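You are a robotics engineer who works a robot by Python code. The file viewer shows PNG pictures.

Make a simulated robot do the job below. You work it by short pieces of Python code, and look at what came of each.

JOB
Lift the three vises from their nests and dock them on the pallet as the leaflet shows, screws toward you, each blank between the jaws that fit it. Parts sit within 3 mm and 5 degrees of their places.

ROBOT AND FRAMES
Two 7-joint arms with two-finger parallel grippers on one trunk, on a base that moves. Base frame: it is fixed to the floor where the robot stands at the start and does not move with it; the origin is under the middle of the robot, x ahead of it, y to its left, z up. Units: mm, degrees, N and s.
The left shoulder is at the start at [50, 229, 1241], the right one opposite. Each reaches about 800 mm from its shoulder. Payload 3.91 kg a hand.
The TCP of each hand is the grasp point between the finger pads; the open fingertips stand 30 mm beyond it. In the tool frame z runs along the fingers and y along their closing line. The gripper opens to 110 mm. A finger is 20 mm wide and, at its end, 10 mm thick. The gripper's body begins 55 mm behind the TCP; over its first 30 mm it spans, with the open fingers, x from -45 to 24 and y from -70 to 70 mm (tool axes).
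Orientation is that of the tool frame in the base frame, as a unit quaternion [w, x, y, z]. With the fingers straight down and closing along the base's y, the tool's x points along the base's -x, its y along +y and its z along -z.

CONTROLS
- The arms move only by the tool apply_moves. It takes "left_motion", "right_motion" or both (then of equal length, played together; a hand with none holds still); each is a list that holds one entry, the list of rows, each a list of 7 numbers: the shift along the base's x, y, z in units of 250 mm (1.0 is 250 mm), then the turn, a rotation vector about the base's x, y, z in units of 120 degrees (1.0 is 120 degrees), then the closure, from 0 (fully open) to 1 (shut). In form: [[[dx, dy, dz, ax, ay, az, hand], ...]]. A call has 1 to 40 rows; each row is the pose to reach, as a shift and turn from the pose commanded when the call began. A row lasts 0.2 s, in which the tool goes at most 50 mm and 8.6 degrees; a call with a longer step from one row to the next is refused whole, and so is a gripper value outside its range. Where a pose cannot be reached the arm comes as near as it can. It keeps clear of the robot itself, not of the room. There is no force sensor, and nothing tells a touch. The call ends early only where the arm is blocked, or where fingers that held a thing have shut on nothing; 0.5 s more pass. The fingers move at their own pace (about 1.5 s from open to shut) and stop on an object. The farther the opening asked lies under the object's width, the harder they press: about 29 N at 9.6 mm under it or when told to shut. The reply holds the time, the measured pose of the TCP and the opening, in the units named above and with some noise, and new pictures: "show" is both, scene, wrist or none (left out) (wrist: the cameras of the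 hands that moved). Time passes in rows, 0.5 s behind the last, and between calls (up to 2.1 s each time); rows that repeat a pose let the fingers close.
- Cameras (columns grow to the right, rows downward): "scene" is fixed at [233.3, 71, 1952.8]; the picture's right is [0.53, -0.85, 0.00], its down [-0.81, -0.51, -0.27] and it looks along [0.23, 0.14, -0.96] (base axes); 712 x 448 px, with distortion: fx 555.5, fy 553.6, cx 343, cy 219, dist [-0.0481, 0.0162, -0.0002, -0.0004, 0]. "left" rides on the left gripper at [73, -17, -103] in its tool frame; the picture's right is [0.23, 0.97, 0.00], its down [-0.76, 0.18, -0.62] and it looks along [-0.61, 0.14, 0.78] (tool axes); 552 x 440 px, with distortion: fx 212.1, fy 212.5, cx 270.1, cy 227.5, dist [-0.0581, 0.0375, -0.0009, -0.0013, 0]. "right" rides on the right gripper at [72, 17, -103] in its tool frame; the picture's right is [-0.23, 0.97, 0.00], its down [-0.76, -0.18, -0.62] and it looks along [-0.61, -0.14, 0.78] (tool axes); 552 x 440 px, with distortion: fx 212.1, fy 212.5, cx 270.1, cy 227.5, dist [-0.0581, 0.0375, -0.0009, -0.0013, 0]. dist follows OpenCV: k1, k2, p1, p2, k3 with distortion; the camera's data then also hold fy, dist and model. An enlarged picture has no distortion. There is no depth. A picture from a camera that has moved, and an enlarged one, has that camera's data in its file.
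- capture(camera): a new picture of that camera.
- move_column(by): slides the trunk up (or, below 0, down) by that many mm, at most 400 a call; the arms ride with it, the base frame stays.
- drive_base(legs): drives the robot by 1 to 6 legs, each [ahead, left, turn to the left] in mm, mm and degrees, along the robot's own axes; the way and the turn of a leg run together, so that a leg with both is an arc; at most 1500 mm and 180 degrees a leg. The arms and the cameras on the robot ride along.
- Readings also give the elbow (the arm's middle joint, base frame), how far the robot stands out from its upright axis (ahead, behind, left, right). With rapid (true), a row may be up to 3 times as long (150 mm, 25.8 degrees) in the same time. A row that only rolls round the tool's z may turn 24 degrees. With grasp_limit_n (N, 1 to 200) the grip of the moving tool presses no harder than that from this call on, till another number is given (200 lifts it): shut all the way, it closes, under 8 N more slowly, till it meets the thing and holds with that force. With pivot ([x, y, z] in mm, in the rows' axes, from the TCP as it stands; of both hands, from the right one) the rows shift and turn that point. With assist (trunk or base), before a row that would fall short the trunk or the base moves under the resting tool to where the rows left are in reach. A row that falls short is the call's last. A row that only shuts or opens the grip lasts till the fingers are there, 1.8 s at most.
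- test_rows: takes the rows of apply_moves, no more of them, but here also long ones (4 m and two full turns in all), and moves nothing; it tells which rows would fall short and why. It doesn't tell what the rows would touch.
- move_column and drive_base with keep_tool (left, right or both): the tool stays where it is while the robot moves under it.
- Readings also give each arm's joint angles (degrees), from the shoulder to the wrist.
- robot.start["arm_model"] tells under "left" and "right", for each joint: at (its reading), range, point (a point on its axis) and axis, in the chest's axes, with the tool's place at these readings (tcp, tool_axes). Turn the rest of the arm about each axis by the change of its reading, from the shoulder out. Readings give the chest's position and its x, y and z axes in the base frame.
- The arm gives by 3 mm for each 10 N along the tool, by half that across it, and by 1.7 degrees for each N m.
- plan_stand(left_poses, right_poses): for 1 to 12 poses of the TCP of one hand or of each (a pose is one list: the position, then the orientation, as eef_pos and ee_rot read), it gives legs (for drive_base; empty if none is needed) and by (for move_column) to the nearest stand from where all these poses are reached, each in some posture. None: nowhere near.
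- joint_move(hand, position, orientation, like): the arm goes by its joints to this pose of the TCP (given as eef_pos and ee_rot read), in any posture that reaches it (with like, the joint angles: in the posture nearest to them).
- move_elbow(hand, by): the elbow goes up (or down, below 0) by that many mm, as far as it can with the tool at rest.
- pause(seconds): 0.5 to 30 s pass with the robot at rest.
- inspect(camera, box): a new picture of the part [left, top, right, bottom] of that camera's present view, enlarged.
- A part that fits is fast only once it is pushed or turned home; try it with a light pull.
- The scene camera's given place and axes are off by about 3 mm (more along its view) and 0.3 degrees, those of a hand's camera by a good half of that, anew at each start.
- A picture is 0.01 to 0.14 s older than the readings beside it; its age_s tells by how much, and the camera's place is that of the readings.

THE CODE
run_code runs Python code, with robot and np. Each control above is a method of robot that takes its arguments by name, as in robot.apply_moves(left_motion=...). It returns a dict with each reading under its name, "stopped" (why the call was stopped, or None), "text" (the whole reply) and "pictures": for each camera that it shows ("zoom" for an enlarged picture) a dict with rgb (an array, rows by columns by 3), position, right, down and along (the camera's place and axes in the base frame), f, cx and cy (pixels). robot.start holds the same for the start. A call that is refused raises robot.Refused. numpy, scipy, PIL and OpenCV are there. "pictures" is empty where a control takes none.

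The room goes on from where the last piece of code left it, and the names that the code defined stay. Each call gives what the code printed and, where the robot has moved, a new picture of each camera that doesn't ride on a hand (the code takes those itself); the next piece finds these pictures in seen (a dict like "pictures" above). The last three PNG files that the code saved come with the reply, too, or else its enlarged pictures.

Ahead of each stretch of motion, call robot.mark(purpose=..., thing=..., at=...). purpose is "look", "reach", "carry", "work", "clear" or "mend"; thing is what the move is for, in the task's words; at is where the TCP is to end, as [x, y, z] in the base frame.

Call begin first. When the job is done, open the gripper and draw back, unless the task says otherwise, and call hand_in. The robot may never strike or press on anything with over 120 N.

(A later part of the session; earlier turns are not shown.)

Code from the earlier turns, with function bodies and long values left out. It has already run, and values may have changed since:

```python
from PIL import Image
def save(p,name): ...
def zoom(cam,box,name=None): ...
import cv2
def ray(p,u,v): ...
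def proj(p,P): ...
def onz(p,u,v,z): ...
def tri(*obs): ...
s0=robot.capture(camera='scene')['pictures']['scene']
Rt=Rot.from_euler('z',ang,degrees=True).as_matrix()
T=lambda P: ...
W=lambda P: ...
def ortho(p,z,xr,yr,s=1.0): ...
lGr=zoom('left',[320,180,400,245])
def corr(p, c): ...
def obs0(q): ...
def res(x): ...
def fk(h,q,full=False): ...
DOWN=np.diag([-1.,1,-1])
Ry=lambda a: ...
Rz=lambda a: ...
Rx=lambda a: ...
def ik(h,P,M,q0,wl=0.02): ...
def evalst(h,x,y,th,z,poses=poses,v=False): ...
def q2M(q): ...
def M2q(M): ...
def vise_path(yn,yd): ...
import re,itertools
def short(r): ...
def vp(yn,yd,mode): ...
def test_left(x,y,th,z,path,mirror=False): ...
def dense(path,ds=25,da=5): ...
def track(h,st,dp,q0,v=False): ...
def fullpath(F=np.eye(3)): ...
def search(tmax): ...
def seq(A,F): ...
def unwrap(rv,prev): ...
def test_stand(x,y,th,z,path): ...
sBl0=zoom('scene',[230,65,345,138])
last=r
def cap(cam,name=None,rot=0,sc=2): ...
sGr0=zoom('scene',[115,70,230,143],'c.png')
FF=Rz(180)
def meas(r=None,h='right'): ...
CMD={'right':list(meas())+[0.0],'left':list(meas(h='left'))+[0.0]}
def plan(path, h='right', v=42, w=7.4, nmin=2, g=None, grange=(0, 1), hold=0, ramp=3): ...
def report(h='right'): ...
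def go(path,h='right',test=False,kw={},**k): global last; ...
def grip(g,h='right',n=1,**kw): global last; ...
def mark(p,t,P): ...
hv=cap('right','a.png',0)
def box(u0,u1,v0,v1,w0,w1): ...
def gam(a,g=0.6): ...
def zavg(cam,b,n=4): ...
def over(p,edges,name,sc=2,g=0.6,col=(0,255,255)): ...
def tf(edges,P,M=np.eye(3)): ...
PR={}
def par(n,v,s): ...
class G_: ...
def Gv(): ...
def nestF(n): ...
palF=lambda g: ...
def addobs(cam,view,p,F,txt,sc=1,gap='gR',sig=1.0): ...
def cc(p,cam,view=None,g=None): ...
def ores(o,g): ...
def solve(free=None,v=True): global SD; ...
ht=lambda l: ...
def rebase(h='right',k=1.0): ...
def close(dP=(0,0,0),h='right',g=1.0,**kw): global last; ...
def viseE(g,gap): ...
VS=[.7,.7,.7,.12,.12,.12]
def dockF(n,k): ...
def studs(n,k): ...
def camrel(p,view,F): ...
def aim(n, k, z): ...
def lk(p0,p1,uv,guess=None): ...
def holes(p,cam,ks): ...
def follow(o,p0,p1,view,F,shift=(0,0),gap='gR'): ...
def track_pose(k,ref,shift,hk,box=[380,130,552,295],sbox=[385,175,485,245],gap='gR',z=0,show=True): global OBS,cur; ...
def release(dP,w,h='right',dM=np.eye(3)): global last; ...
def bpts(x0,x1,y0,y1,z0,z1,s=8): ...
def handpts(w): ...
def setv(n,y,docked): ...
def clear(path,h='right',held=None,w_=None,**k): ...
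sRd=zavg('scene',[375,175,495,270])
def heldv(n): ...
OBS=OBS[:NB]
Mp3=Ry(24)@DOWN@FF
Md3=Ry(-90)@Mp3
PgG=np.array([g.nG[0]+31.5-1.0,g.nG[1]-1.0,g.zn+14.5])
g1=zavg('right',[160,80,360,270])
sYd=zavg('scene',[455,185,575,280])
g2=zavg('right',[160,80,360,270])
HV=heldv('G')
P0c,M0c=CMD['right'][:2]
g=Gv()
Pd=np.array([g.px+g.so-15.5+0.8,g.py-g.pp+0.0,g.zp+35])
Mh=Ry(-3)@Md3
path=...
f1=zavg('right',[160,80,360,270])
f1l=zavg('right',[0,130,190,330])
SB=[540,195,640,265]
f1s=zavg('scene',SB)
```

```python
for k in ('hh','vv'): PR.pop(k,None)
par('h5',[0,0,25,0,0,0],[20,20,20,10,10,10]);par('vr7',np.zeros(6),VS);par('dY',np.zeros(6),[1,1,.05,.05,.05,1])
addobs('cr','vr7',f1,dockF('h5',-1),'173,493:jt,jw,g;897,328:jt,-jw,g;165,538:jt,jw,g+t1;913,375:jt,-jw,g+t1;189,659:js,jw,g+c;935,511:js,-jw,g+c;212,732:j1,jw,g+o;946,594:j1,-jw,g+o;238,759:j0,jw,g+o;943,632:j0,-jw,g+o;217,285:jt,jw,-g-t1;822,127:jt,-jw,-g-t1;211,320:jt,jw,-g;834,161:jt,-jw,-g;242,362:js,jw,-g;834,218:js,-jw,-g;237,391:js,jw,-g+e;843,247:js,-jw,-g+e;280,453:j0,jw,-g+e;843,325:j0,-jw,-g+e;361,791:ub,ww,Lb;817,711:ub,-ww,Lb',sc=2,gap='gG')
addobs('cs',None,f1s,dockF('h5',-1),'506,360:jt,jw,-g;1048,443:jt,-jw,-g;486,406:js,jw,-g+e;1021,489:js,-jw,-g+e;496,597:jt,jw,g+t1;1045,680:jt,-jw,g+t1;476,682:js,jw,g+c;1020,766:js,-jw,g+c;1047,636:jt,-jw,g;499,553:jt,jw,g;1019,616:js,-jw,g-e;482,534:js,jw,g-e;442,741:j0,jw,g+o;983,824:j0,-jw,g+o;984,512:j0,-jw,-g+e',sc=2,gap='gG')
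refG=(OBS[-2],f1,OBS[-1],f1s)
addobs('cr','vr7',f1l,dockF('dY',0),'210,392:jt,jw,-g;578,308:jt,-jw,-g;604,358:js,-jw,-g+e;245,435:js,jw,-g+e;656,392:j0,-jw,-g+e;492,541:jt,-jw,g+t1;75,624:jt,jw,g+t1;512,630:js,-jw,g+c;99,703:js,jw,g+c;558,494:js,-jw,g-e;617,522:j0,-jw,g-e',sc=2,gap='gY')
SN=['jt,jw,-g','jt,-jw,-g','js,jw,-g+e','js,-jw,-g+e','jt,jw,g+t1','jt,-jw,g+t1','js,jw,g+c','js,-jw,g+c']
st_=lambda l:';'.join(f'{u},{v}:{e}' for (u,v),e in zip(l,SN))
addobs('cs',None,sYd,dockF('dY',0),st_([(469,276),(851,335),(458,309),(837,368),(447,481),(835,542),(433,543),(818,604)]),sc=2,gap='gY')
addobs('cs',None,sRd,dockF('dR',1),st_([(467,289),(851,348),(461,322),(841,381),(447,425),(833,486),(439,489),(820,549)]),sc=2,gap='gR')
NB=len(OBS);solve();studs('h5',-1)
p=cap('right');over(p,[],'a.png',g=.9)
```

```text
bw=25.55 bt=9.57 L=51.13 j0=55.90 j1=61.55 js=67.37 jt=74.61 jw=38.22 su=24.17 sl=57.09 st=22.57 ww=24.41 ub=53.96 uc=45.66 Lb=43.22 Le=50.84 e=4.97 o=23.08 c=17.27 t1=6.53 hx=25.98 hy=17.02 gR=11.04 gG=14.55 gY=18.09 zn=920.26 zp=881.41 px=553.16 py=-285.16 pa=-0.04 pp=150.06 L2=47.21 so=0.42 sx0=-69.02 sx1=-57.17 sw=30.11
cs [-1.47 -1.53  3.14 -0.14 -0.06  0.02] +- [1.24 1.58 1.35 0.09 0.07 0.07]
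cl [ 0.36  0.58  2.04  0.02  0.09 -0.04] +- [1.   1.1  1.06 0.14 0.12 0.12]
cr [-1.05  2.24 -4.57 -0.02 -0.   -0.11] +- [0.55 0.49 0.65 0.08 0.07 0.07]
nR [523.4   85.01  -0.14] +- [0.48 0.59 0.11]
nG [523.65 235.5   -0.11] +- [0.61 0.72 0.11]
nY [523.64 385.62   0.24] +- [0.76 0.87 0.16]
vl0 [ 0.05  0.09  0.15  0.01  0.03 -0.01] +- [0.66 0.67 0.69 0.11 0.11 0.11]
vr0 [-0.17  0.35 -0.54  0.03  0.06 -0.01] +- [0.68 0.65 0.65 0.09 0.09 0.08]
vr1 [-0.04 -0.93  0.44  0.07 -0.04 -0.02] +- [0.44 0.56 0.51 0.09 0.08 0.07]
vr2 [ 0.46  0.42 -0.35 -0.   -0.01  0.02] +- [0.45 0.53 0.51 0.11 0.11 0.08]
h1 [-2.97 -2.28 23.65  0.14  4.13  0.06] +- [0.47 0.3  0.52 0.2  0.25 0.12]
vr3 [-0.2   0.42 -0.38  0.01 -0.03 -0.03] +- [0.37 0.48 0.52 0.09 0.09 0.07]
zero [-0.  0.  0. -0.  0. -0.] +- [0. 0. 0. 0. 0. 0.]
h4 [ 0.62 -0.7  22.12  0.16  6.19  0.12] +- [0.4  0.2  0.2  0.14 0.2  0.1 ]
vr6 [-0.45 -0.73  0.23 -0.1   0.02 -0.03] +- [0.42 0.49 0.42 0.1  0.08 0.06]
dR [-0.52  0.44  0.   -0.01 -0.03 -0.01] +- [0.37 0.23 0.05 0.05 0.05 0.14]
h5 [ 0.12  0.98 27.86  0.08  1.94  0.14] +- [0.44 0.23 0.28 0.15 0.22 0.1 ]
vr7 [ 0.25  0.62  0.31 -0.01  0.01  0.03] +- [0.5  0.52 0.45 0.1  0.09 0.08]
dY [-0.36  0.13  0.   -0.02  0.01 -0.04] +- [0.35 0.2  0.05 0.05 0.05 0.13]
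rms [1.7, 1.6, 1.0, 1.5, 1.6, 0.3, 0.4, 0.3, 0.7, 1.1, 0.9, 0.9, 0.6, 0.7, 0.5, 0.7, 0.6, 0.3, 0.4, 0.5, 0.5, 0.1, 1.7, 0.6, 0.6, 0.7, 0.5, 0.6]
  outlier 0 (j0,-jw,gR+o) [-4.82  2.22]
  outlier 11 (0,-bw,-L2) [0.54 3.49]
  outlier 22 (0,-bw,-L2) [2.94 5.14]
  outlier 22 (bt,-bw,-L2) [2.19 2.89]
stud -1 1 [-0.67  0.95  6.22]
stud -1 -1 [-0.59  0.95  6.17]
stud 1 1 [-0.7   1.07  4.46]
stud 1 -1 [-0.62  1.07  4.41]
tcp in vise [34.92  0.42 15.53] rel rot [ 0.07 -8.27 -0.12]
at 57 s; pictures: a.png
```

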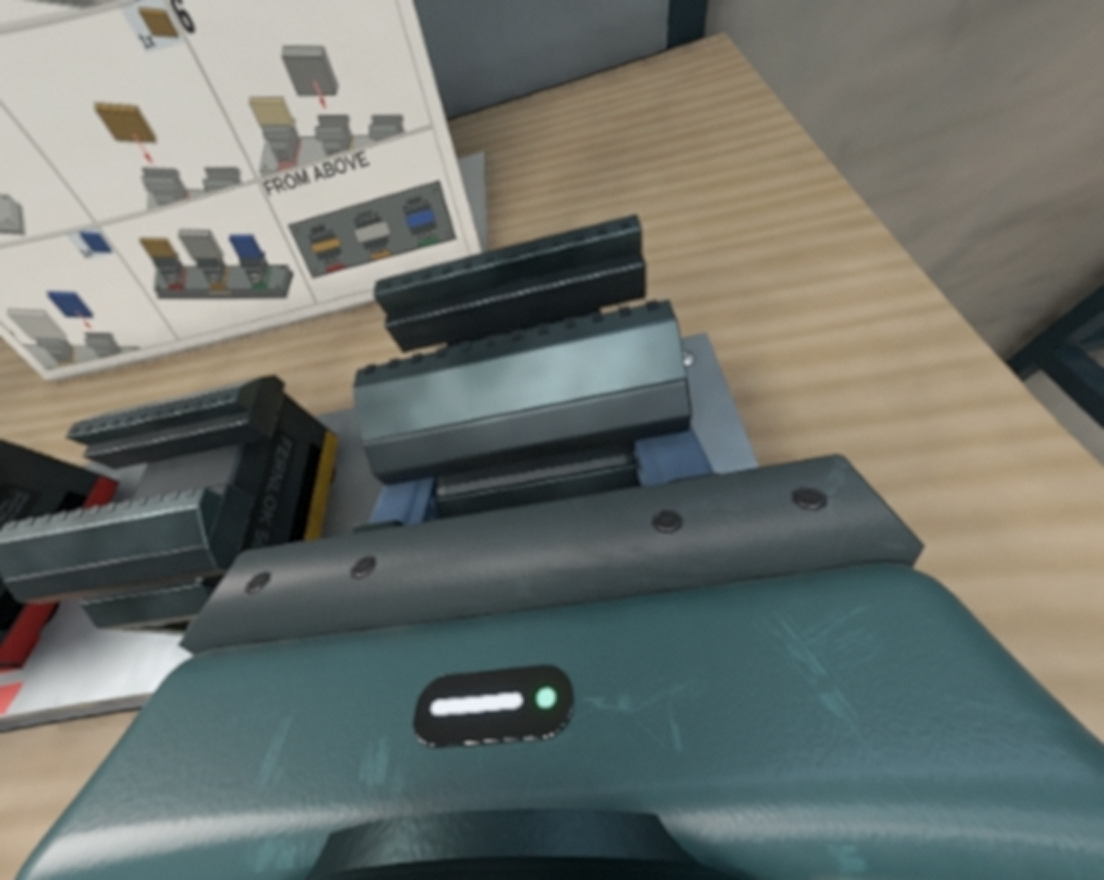

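```python
print('foot corner',T(onz(cc(p,'cr','vr7'),486/2,152/2,858)),'table corner',T(onz(cc(p,'cr','vr7'),724/2,33/2,857)))
Pa,Ma=aim('h5',-1,24)
go([(Pa,Ma),(Pa-[0,0,12],Ry(-0.5)@Ma),(Pa-[0,0,31],Ry(-0.5)@Ma)],v=4.5,w=1.5,ramp=2,hold=1)
def track2(k,ref,shift,refL,sbox,gap,FL,gapL):
    global OBS
    OBS=OBS[:NB];oH,pH,oS,pS=ref
    d=zavg('right',[160,80,360,270]);dl=zavg('right',[0,130,190,330]);ds=zavg('scene',sbox)
    par('hh',np.zeros(6),[20,20,20,10,10,10]);par('vv',np.zeros(6),VS)
    follow(oH,pH,d,'vv',dockF('hh',k),gap=gap);follow(oS,pS,ds,None,dockF('hh',k),shift,gap=gap)
    solve(['hh','vv']);studs('hh',k);g=Gv()
    over(d,[],'a.png',sc=1);over(cc(ds,'cs'),tf(viseE(g,g.gG),*dockF('zero',-1)(g)),'c.png')
track2(-1,refG,(-33,25),None,SB,'gG',None,None)
```

```text
foot corner [ 931.95 -393.43  858.  ] table corner [1027.43 -646.29  857.  ]
t 59.2 stop None P [ 536.99 -435.11  918.7 ] err [-0.64  1.24  7.06] [ 0.14 -0.82 -0.22] w 50.2 q [ 157.  119. -134.   46.  -51.   52.  -82.] elbow [ 185. -194. 1013.]

hh [-0.91  0.36  0.82 -0.2   0.31 -0.28] +- [0.34 0.39 0.72 0.17 0.22 0.1 ]
vv [-0.31 -2.22  0.75  0.02  0.01 -0.02] +- [0.44 0.28 0.66 0.11 0.11 0.1 ]
rms [1.7, 1.6, 1.0, 1.5, 1.6, 0.3, 0.4, 0.3, 0.7, 1.1, 0.9, 0.9, 0.6, 0.7, 0.5, 0.7, 0.6, 0.3, 0.4, 0.5, 0.5, 0.1, 1.7, 0.6, 0.6, 0.7, 0.5, 0.6, 33.7, 1.1]
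  outlier 0 (j0,-jw,gR+o) [-4.82  2.22]
  outlier 11 (0,-bw,-L2) [0.54 3.49]
  outlier 22 (0,-bw,-L2) [2.94 5.14]
  outlier 22 (bt,-bw,-L2) [2.19 2.89]
  outlier 28 (js,jw,gG+c) [  47.56 -146.01]
  outlier 28 (jt,jw,-gG-t1) [-113.95  114.98]
  outlier 28 (j0,jw,-gG+e) [1.55 3.21]
  outlier 29 (js,jw,gG-e) [-4.82 -1.24]
stud -1 1 [ -0.95   0.41 -21.67]
stud -1 -1 [ -1.11   0.41 -21.55]
stud 1 1 [ -0.95   0.15 -21.95]
stud 1 -1 [ -1.11   0.16 -21.83]
tcp in vise [36.38 -0.47 15.76] rel rot [ -0.06 -10.56  -0.26]
at 59 s; pictures: scene, a.png, c.png
```

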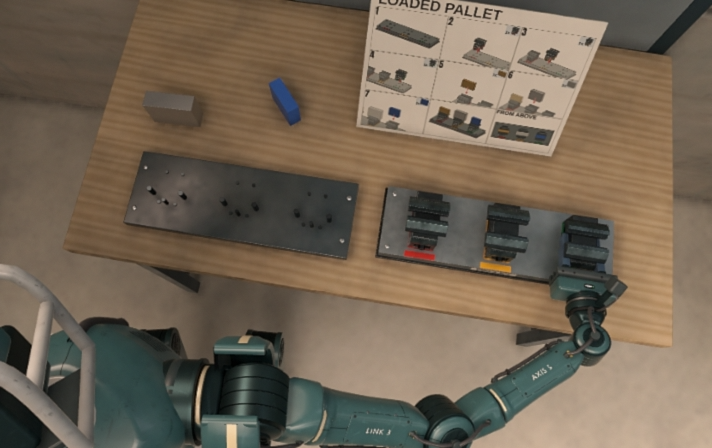

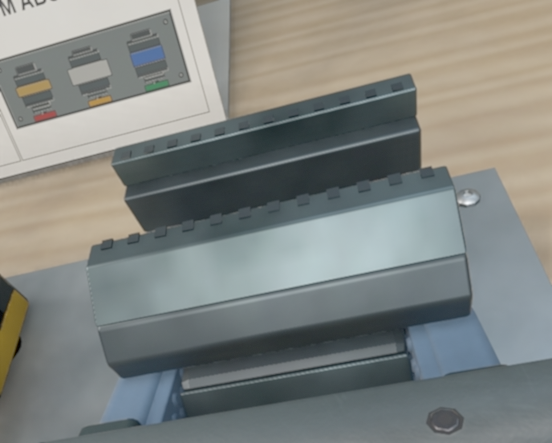

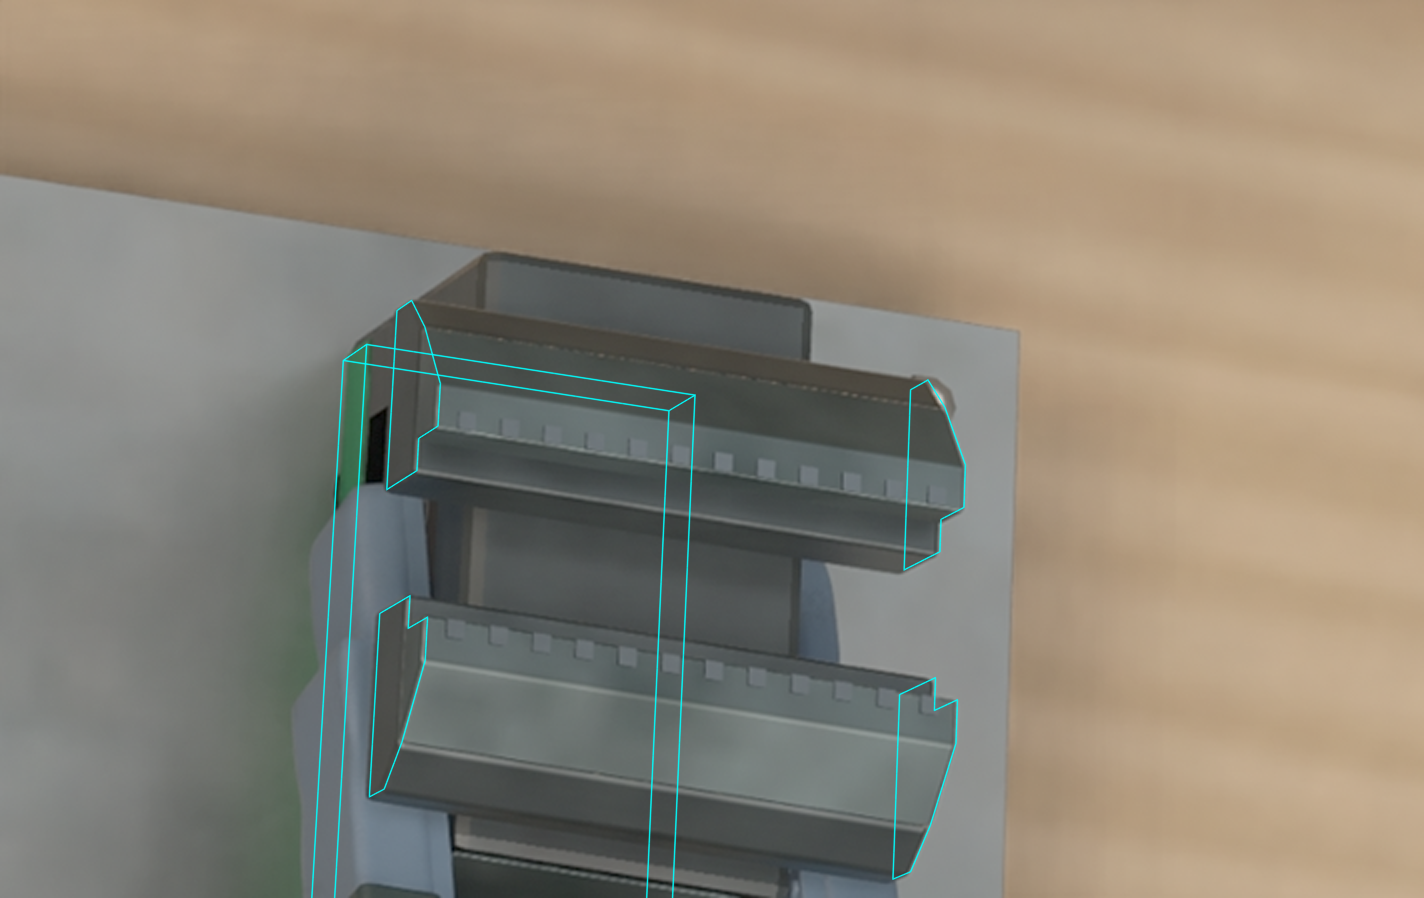

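```python
OBS=OBS[:NB]
mark('clear','green vise',[512,-435,992])
release(np.array([0.,0.5,6]),92,dM=Ry(-0.6));setv('G',-435,True)
P,M=meas();q=cap('right');CP=M.T@(T(q['position'])-P);CM=M.T@Rt.T@np.c_[q['right'],q['down'],q['along']]
def vcam(P,M):
    p={k:v for k,v in q.items() if k!='rgb'};p['position']=W(P+M@CP);p['right'],p['down'],p['along']=(Rt@M@CM).T;return p
mask=np.ones((440,552),np.uint8)
cv2.fillPoly(mask,[(np.array([(15,880),(180,645),(245,552),(300,535),(390,385),(430,420),(410,525),(710,472),(665,330),(745,365),(810,455),(840,455),(925,550),(1104,740),(1104,880)])/2).astype(np.int32)],0)
TG=np.array([(x,y,885) for x in range(810,1040,25) for y in range(-420,40,25)],float)
def visible(P,M):
    p=vcam(P,M);C=T(p['position']);uv=proj(p,W(TG));ok=((W(TG)-p['position'])@p['along']>0.5*np.linalg.norm(TG-C,axis=1))&(uv[:,0]>3)&(uv[:,0]<548)&(uv[:,1]>3)&(uv[:,1]<436)
    ok[ok]=mask[uv[ok,1].astype(int),uv[ok,0].astype(int)]>0
    f=lambda X:X[...,0]-755-0.6*(X[...,2]-857);t=f(C)/(f(C)-f(TG));X=C+t[:,None]*(TG-C)
    return ok&~((t>0)&(t<1)&(X[:,1]<32)&(X[:,1]>-392)&(X[:,2]<1115))
sh=T(np.array(last['chest position'])+np.array(last['chest axes']).T@[50,-229,0]);print(sh,last['stands out'])
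cands=[]
for wy,wz,psi,pit,roll in itertools.product((200,250,300),(1100,1150),(-20,-35,-50,-65),(25,35,45,55),(0,-45,-90,45,90)):
    wx=sh[0]+np.sqrt(580**2-(wy-sh[1])**2-(wz-sh[2])**2);M=Rz(psi)@Ry(pit-90)@DOWN@FF@Rz(roll);P=np.array([wx,wy,wz])+190*M[:,2]
    X=handpts(92)@M.T+P
    if X[:,2].min()<950 or X[:,1].min()<70: continue
    cands.append((round(visible(P,M).mean(),2),wy,wz,psi,pit,roll,P.round()))
for c in sorted(cands,key=lambda c:-c[0])[:25]: print(c)
```

```text
t 61.3 stop None P [ 537.18 -435.19  917.1 ] err [-0.46  0.66 -0.54] [ 0.01 -0.03 -0.2 ] w 92.4 q [ 158.  119. -135.   45.  -51.   52.  -82.] elbow [ 186. -192. 1014.]
[ 184.46   92.09 1145.27] [393.0, 295.0, 574.0, 861.0]
(np.float64(0.91), 250, 1100, -50, 25, -90, array([ 851.,  118., 1020.]))
(np.float64(0.89), 300, 1100, -50, 25, -90, array([ 835.,  168., 1020.]))
(np.float64(0.82), 300, 1100, -65, 25, -90, array([ 797.,  144., 1020.]))
(np.float64(0.81), 250, 1150, -50, 35, -90, array([ 843.,  131., 1041.]))
(np.float64(0.78), 300, 1150, -50, 25, -90, array([ 837.,  168., 1070.]))
(np.float64(0.77), 300, 1150, -50, 35, -90, array([ 826.,  181., 1041.]))
(np.float64(0.75), 250, 1150, -50, 25, -90, array([ 853.,  118., 1070.]))
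(np.float64(0.73), 300, 1150, -35, 45, -45, array([ 836.,  223., 1016.]))
(np.float64(0.73), 300, 1150, -65, 35, -90, array([ 792.,  159., 1041.]))
(np.float64(0.73), 300, 1150, -65, 45, -90, array([ 783.,  178., 1016.]))
(np.float64(0.72), 250, 1150, -50, 45, -90, array([ 829.,  147., 1016.]))
(np.float64(0.72), 300, 1150, -65, 25, -90, array([ 799.,  144., 1070.]))
(np.float64(0.71), 300, 1150, -50, 45, -90, array([ 812.,  197., 1016.]))
(np.float64(0.7), 250, 1150, -35, 45, -45, array([ 853.,  173., 1016.]))
(np.float64(0.69), 300, 1100, -50, 25, -45, array([ 835.,  168., 1020.]))
(np.float64(0.68), 300, 1150, -20, 45, -45, array([ 852.,  254., 1016.]))
(np.float64(0.66), 250, 1150, -35, 35, -90, array([ 870.,  161., 1041.]))
(np.float64(0.66), 250, 1150, -50, 45, -45, array([ 829.,  147., 1016.]))
(np.float64(0.66), 300, 1150, -35, 35, -90, array([ 853.,  211., 1041.]))
(np.float64(0.65), 300, 1150, -35, 25, -90, array([ 867.,  201., 1070.]))
(np.float64(0.64), 300, 1150, -50, 45, -45, array([ 812.,  197., 1016.]))
(np.float64(0.62), 300, 1150, -35, 35, -45, array([ 853.,  211., 1041.]))
(np.float64(0.62), 300, 1150, -50, 35, -45, array([ 826.,  181., 1041.]))
(np.float64(0.6), 250, 1150, -20, 45, -45, array([ 869.,  204., 1016.]))
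(np.float64(0.6), 250, 1150, -35, 25, -90, array([ 884.,  151., 1070.]))
at 61 s; pictures: scene
```

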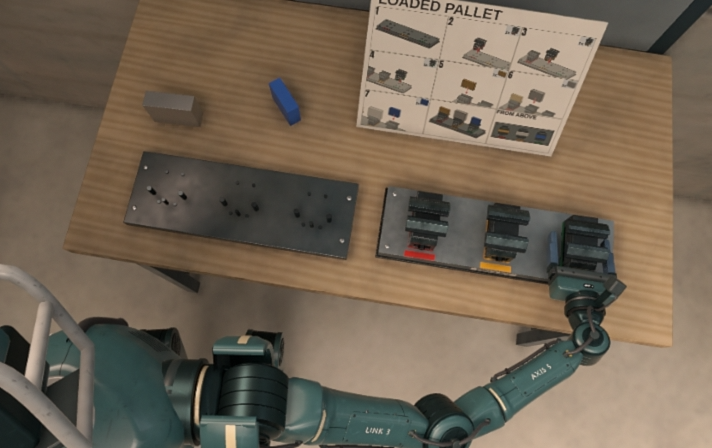

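```python
LM=lambda psi,pit,roll:Rz(psi)@Ry(pit-90)@DOWN@FF@Rz(roll)
for roll in (-90,-60):
    Ml=LM(-50,33,roll);Pl=np.array([828,178,1040.]);print(Ml,visible(Pl,Ml).mean())
    path=[([514,-435,997],LM(0,24,0)),([570,-300,1050],LM(-8,33,roll*.15)),([700,30,1065],LM(-28,36,roll*.6)),(Pl,Ml)]
    clear(path,v=36,w=6,ramp=4);go(path,v=36,w=6,ramp=4,test=True)
```

```text
[[ 0.77  0.35  0.54]
 [ 0.64 -0.42 -0.64]
 [ 0.    0.84 -0.54]] 0.8052631578947368
26 rows {'table': (34.8, 0.0), 'pallet': (13.0, 0.0), 'Yb': (44.9, 0.0), 'Ga': (11.0, 0.0), 'Gb': (6.7, 2.0)}
26 every row is in reach
[[ 0.84 -0.08  0.54]
 [ 0.35 -0.68 -0.64]
 [ 0.42  0.73 -0.54]] 0.7263157894736842
26 rows {'table': (34.8, 0.0), 'pallet': (13.0, 0.0), 'Yb': (44.9, 0.0), 'Ga': (11.0, 0.0), 'Gb': (6.7, 2.0)}
26 every row is in reach
at 61 s; pictures: scene
```

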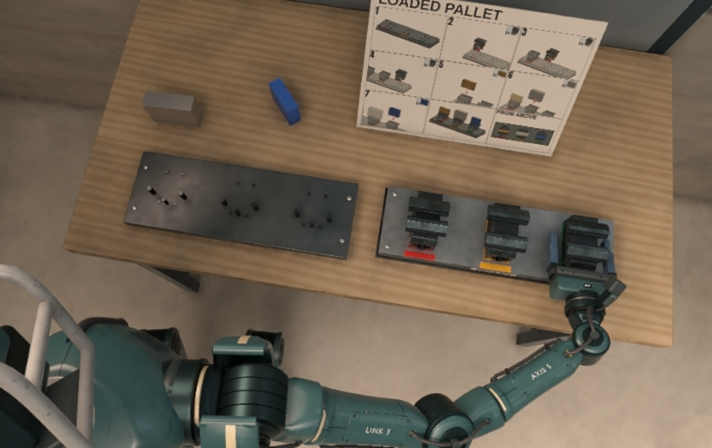

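```python
roll=-90;Ml=LM(-50,33,roll)
path=[([514,-435,997],LM(0,24,0)),([570,-300,1050],LM(-8,33,roll*.15)),([700,30,1065],LM(-28,36,roll*.6)),(Pl,Ml)]
mark('look','brass blank',Pl)
go(path,v=36,w=6,ramp=4)
k1=cap('right');over(k1,[],'a.png',g=.8)
sGd=zavg('scene',[530,195,650,290]);g=Gv();over(cc(sGd,'cs'),tf(viseE(g,g.gG),*dockF('zero',-1)(g)),'c.png')
```

```text
t 67.1 stop None P [ 829.37  179.74 1039.5 ] err [ 1.37  1.74 -0.5 ] [ 0.25 -0.14  0.11] w 92.4 q [  96.    8. -107.   44. -131.   88.    7.] elbow [ 490.  113. 1173.]
at 67 s; pictures: scene, a.png, c.png
```

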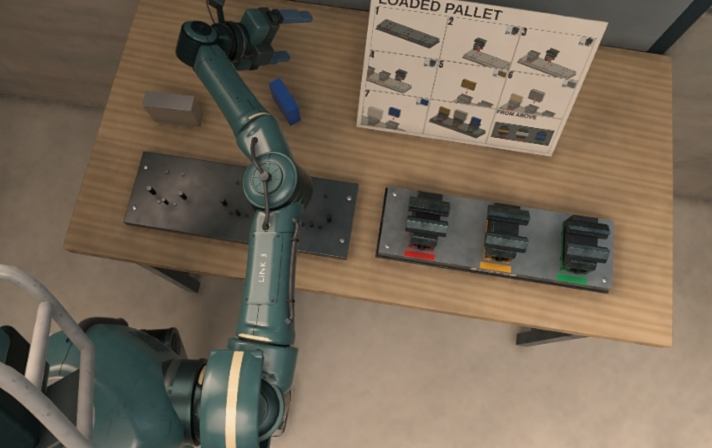

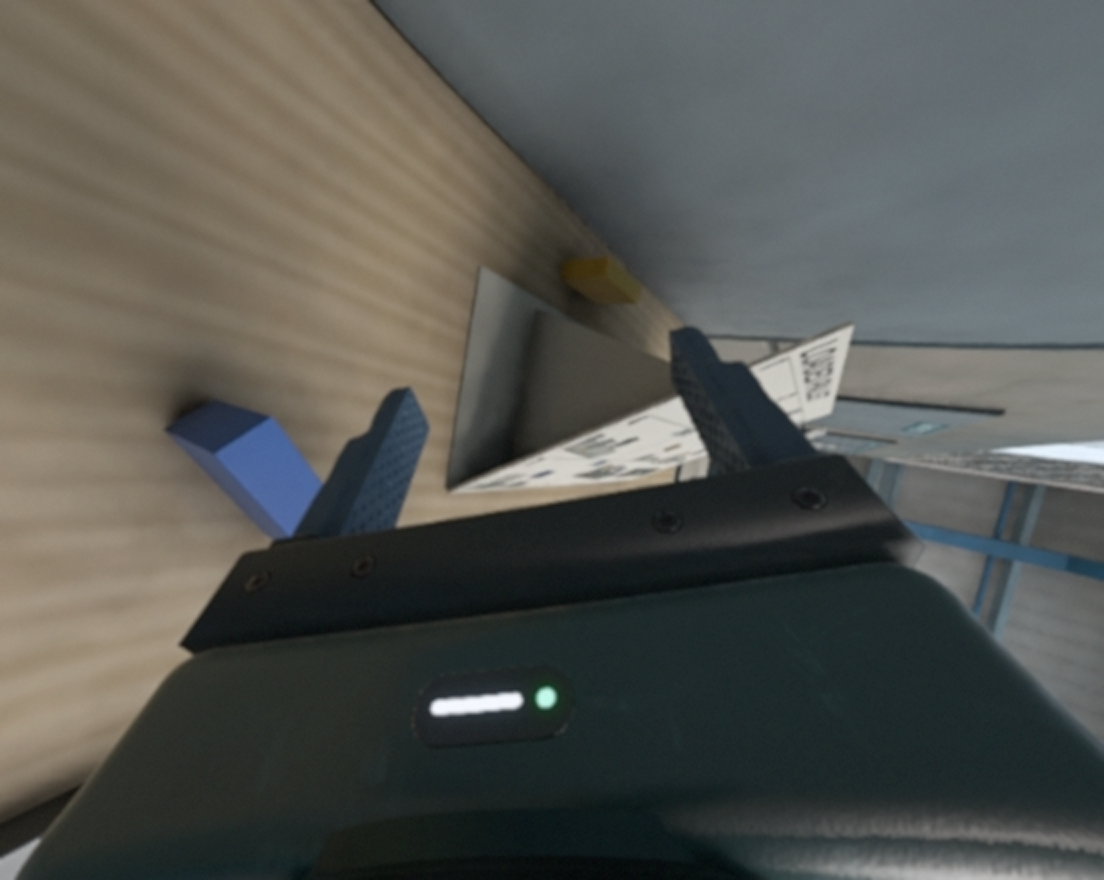

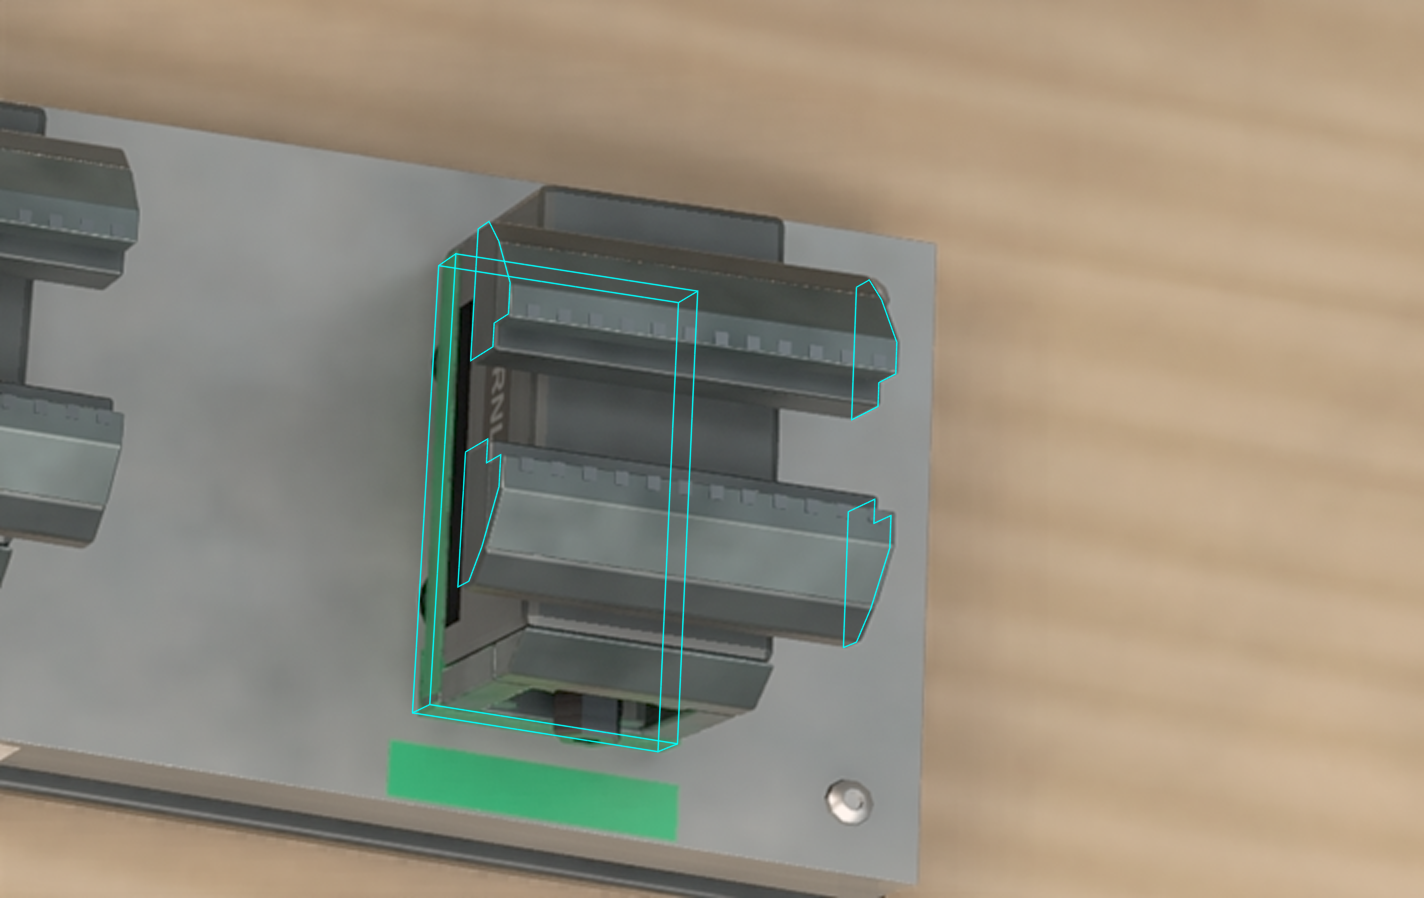

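```python
kB=zavg('right',[255,100,345,175],8);over(kB,[],'a.png',g=.55)
kL=zavg('right',[200,60,460,270],6);over(kL,[],'b.png',g=.55)
kBl=zavg('right',[70,185,180,280],6);over(kBl,[],'c.png',g=.7)
print(T(k1['position']))
```

```text
[ 834.62  285.69 1109.6 ]
at 67 s; pictures: a.png, b.png, c.png
```

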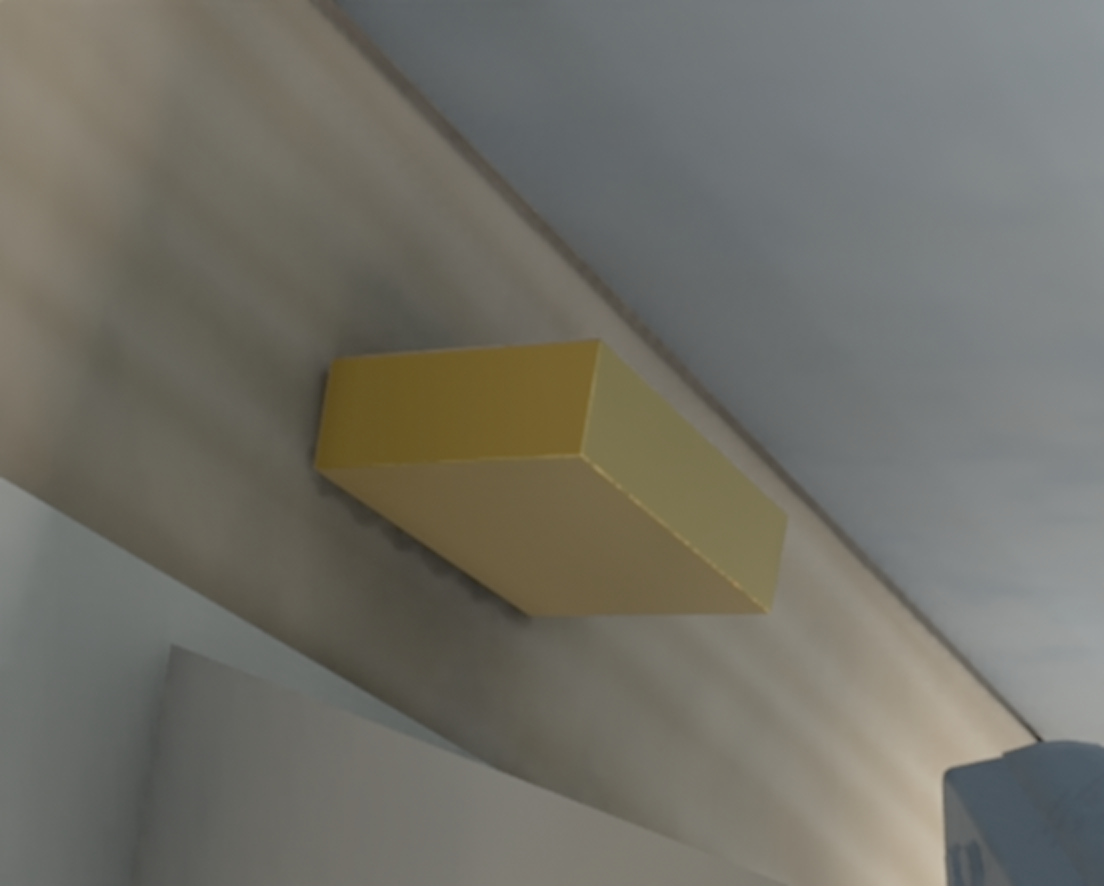

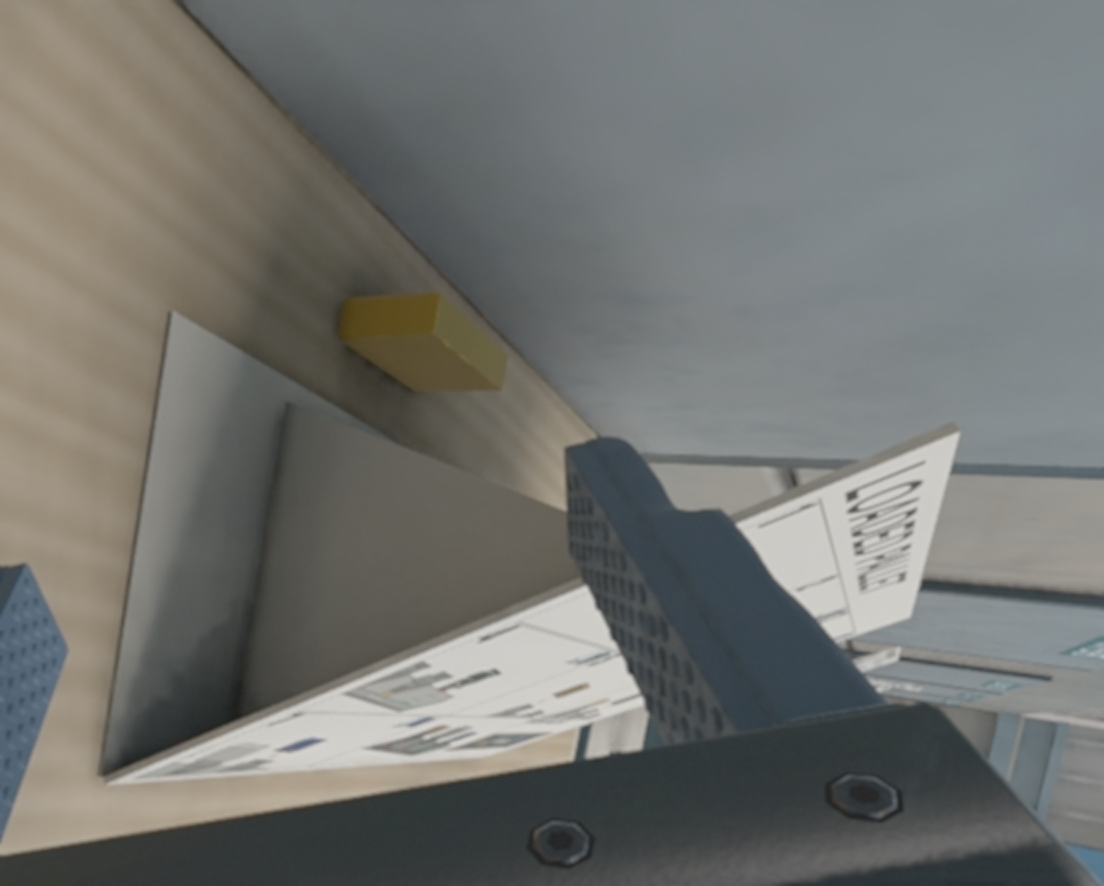

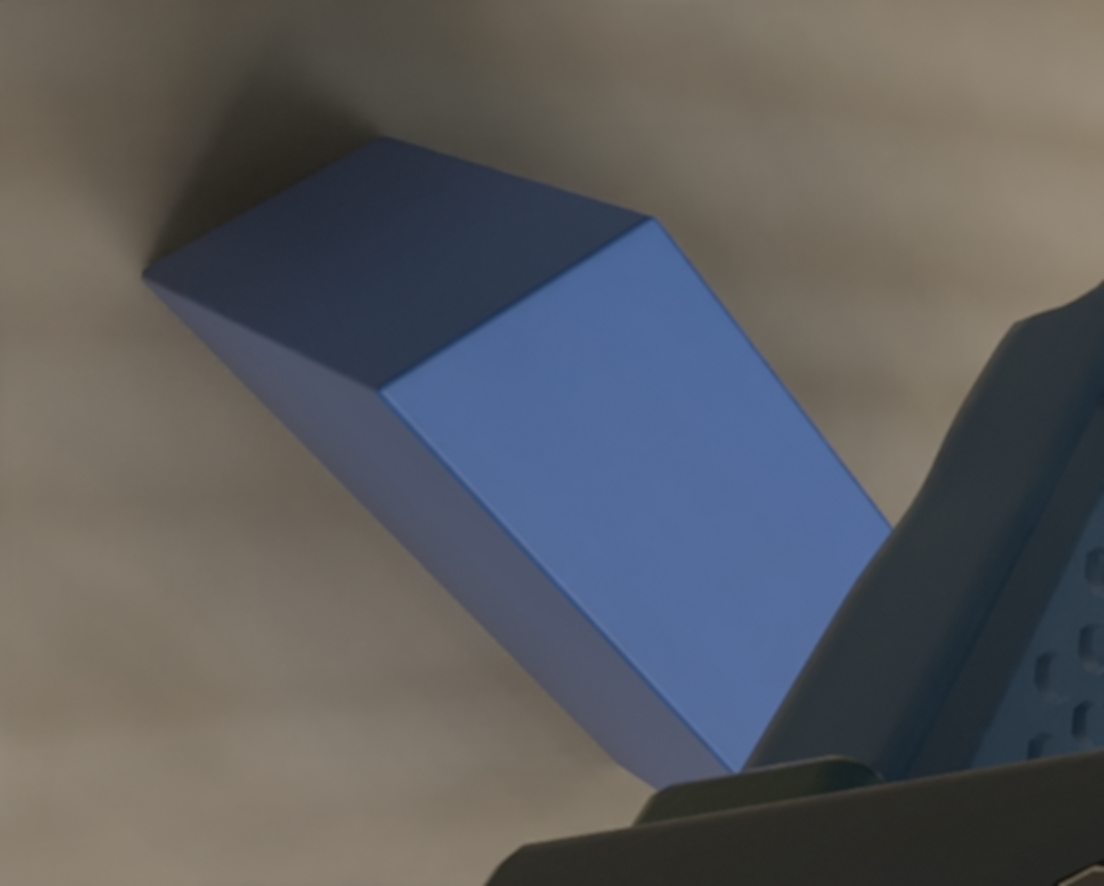

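```python
for k in ('hh','vv'): PR.pop(k,None)
par('zt',857,5);par('vr8',np.zeros(6),VS);par('dG',np.zeros(6),[1,1,.05,.05,.05,1])
for n,(ps,d) in dict(B=([985,-130,0],(10,45,55)),U=([775,185,-55],(13,40,55)),S=([715,420,0],(17,52,70))).items():
    par('b'+n,ps,[50,50,30])
    for k,v in zip('tlh',d): par(k+n,v,15)
def blF(n): return lambda g:(np.r_[getattr(g,'b'+n)[:2],g.zt],cv2.Rodrigues(np.radians([0,0,getattr(g,'b'+n)[2]]))[0])
bx=lambda s,n:re.sub(r'\b([tlh])\b',r'\1'+n,s)
addobs('cr','vr8',kB,blF('B'),bx('333,360:t,l,0;316,467:-t,l,0;600,338:t,l,h;582,455:-t,l,h;788,514:t,-l,h;770,612:-t,-l,h;530,615:-t,-l,0','B'),sc=2)
addobs('cs',None,sBl0,blF('U'),bx('242,114:-t,l,h;309,77:t,l,h;425,256:t,-l,h;357,293:-t,-l,h;373,376:-t,-l,0;438,341:t,-l,0','U'))
addobs('cr','vr8',kBl,blF('U'),bx('381,390:-t,l,h;654,217:t,l,h;141,275:-t,l,0;383,137:t,l,0;617,763:-t,-l,0','U'),sc=2)
addobs('cs',None,sGr0,blF('S'),bx('194,127:t,l,h;490,163:t,-l,h;471,251:-t,-l,h;172,215:-t,l,h;249,316:-t,l,0;530,349:-t,-l,0','S'))
addobs('cl','vl0',lGr,blF('S'),bx('479,200:-t,l,h;466,280:t,l,h;384,82:-t,l,0;96,131:-t,-l,0','S'),sig=1.5)
addobs('cs',None,sGd,dockF('dG',-1),st_([(508,315),(896,374),(493,348),(878,406),(499,487),(891,546),(485,549),(873,609)]),sc=2,gap='gG')
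NB=len(OBS);solve();g=Gv()
c=cc(kL,'cr','vr8');cs=cc(s0,'cs')
for n,uv in dict(footRL=(171,313),footFL=(103,775),strutRL=(289,404),back1=(178,0),back2=(400,232),back3=(596,434)).items(): print(n,T(onz(c,uv[0]/2,uv[1]/2,g.zt+(2 if 'b' not in n else 0))))
def ony(p,u,v,y):
    o,d=ray(p,u,v);o=T(o);d=T(d);return o+d*(y-o[1])/d[1]
def onx(p,u,v,x):
    o,d=ray(p,u,v);o=T(o);d=T(d);return o+d*(x-o[0])/d[0]
print('top left',ony(c,961/2,430/2,29),ony(c,953/2,422/2,29),'top right',ony(c,913/2,617/2,-390),'strut edge',ony(c,566/2,515/2,-55))
print('tr',T(tri((c,913/2,617/2),(cs,607,22))[0]))
for uv in [(300,2),(607,47),(673,56)]: print('back edge',T(onz(cs,*uv,g.zt)))
c=cc(k1,'cr','vr8')
for uv in [(1100,346),(1100,3)]: print('panel',onx(c,uv[0]/2,uv[1]/2,1048))
```

```text
bw=25.55 bt=9.57 L=51.14 j0=55.88 j1=61.53 js=67.35 jt=74.58 jw=38.22 su=24.17 sl=57.10 st=22.58 ww=24.41 ub=53.94 uc=45.64 Lb=43.22 Le=50.84 e=4.97 o=23.08 c=17.28 t1=6.52 hx=25.97 hy=17.01 gR=11.04 gG=14.55 gY=18.09 zn=920.25 zp=881.42 px=553.03 py=-285.29 pa=-0.06 pp=150.03 L2=47.20 so=0.42 sx0=-69.01 sx1=-57.16 sw=30.10 zt=849.15 tB=9.67 lB=44.52 hB=54.24 tU=13.08 lU=39.47 hU=64.97 tS=16.42 lS=51.36 hS=77.69
cs [-1.28 -1.7   3.26 -0.15 -0.06  0.04] +- [1.16 1.43 1.25 0.08 0.06 0.06]
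cl [ 0.46  0.92  2.41  0.07  0.06 -0.04] +- [0.94 1.01 1.   0.13 0.11 0.11]
cr [-0.88  2.27 -4.61 -0.    0.01 -0.08] +- [0.52 0.47 0.54 0.07 0.06 0.07]
nR [523.41  84.85  -0.16] +- [0.44 0.53 0.1 ]
nG [523.71 235.32  -0.13] +- [0.52 0.65 0.1 ]
nY [523.75 385.4    0.21] +- [0.62 0.79 0.15]
vl0 [ 0.07  0.14  0.17  0.02  0.02 -0.01] +- [0.66 0.67 0.69 0.11 0.11 0.1 ]
vr0 [-0.29  0.35 -0.47  0.02  0.03 -0.02] +- [0.68 0.65 0.63 0.09 0.09 0.08]
vr1 [-0.01 -1.    0.49  0.05 -0.06 -0.03] +- [0.42 0.55 0.5  0.09 0.08 0.06]
vr2 [ 0.45  0.38 -0.31 -0.01 -0.02  0.  ] +- [0.43 0.52 0.51 0.11 0.11 0.08]
h1 [-2.96 -2.28 23.66  0.14  4.13  0.06] +- [0.46 0.3  0.51 0.19 0.25 0.12]
vr3 [-0.24  0.43 -0.37 -0.01 -0.03 -0.04] +- [0.37 0.44 0.51 0.09 0.09 0.07]
zero [ 0. -0.  0. -0. -0.  0.] +- [0. 0. 0. 0. 0. 0.]
h4 [ 0.64 -0.7  22.11  0.17  6.19  0.12] +- [0.39 0.2  0.2  0.14 0.2  0.1 ]
vr6 [-0.51 -0.68  0.23 -0.12  0.02 -0.04] +- [0.41 0.47 0.42 0.09 0.07 0.06]
dR [-0.5   0.44  0.   -0.01 -0.03 -0.01] +- [0.35 0.23 0.05 0.05 0.05 0.14]
h5 [ 0.16  0.98 27.84  0.09  1.93  0.14] +- [0.42 0.23 0.27 0.15 0.21 0.1 ]
vr7 [ 0.2   0.72  0.31 -0.02  0.    0.01] +- [0.49 0.52 0.45 0.1  0.09 0.08]
dY [-0.34  0.12  0.   -0.02  0.01 -0.04] +- [0.33 0.2  0.05 0.05 0.05 0.13]
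vr8 [ 0.26 -0.05 -0.15  0.07  0.06  0.09] +- [0.64 0.62 0.64 0.11 0.1  0.11]
dG [-0.15 -0.21  0.    0.    0.    0.29] +- [0.36 0.22 0.05 0.05 0.05 0.2 ]
bB [ 991.38 -134.18    0.95] +- [1.5  2.2  0.25]
bU [774.75 187.94 -49.55] +- [0.68 0.66 0.16]
bS [718.84 416.65   1.83] +- [0.82 0.87 0.17]
rms [1.7, 1.6, 1.0, 1.5, 1.6, 0.3, 0.4, 0.3, 0.7, 1.1, 0.9, 0.9, 0.6, 0.7, 0.5, 0.7, 0.6, 0.3, 0.4, 0.5, 0.5, 0.1, 1.7, 0.6, 0.6, 0.7, 0.5, 0.6, 0.3, 0.7, 0.6, 0.6, 0.6, 0.4]
  outlier 0 (j0,-jw,gR+o) [-4.85  2.27]
  outlier 22 (0,-bw,-L2) [2.92 5.13]
  outlier 22 (bt,-bw,-L2) [2.16 2.88]
footRL [946.69  30.91 851.15]
footFL [758.11  29.43 851.15]
strutRL [937.11 -55.55 851.15]
back1 [1053.18   49.54  849.15]
back2 [1052.2  -131.23  849.15]
back3 [1052.19 -525.27  849.15]
top left [ 905.65   29.   1114.49] [ 907.52   29.   1112.57] top right [ 904.79 -390.   1116.04] strut edge [893.84 -55.   995.35]
tr [ 904.62 -386.66 1116.16]
back edge [1051.45  209.54  849.15]
back edge [1048.75 -504.25  849.15]
back edge [1051.58 -656.65  849.15]
panel [1048.   -589.92 1378.66]
panel [1048.     -6.72 1164.56]
at 67 s; pictures: none, as the robot has not moved
```

```python
over(zavg('scene',[0,250,320,448]),[],'a.png',g=.6)
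im=cv2.resize(gam(hv['rgb'],.6)[160:290,140:340],None,fx=5,fy=5,interpolation=cv2.INTER_CUBIC);Image.fromarray(im).rotate(180).save('b.png')
c=cc(hv,'cr','vr1')
for uv in [(485,490),(555,485),(420,500),(520,400),(350,400),(540,440)]: print(uv,onx(c,uv[0]/2,uv[1]/2,104),T(onz(c,uv[0]/2,uv[1]/2,100)))
print(proj(c,W([[104,315,z] for z in (0,300,600,850,1000)]))*2)
c7=cc(p,'cr','vr7')
for a_,b_ in (((668,45),(650,53)),((707,35),(664,54))):
    o1,d1_=map(T,ray(c7,a_[0]/2,a_[1]/2));o2,d2_=map(T,ray(cs,*b_));t=np.linalg.solve(np.c_[d1_[:2],-d2_[:2]],(o2-o1)[:2]);print('post',o1+t[0]*d1_,o2+t[1]*d2_)
Mb=LM(-90,35,0);print(Mb)
print(robot.plan_stand(right_poses=[list(W([991,-110,885]))+M2q(Rt@Mb)])['text'])
print(robot.plan_stand(left_poses=[list(W([991,-110,885]))+M2q(Rt@Mb)])['text'])
over(zavg('scene',[600,0,712,80]),[],'c.png',g=.6,sc=1)
```

```text
(485, 490) [104.   247.43 862.47] [-1912.67   872.1    100.  ]
(555, 485) [104.   142.11 873.09] [-2045.89   414.04   100.  ]
(420, 500) [104.   351.79 860.79] [-1892.77  1332.94   100.  ]
(520, 400) [104.   180.89 720.97] [-890.62  373.8   100.  ]
(350, 400) [104.   489.12 650.38] [-632.63 1027.12  100.  ]
(540, 440) [104.   156.24 797.6 ] [-1316.87   370.87   100.  ]
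[[439.52 152.13]
 [440.16 239.29]
 [440.9  356.33]
 [442.38 489.49]
 [444.1  590.85]]
post [1036.5  -593.64  859.37] [1036.5  -593.64  867.88]
post [1058.09 -639.54  849.28] [1058.09 -639.54  842.53]
[[ 0.   -1.    0.  ]
 [-0.57 -0.   -0.82]
 [ 0.82  0.   -0.57]]
legs: [[75.0, -225.0, 0.0], [0.0, 0.0, 60.0]]
by: -200.0
legs: [[75.0, -300.0, 0.0], [0.0, 0.0, -90.0]]
by: -200.0
at 67 s; pictures: scene, a.png, b.png, c.png
```

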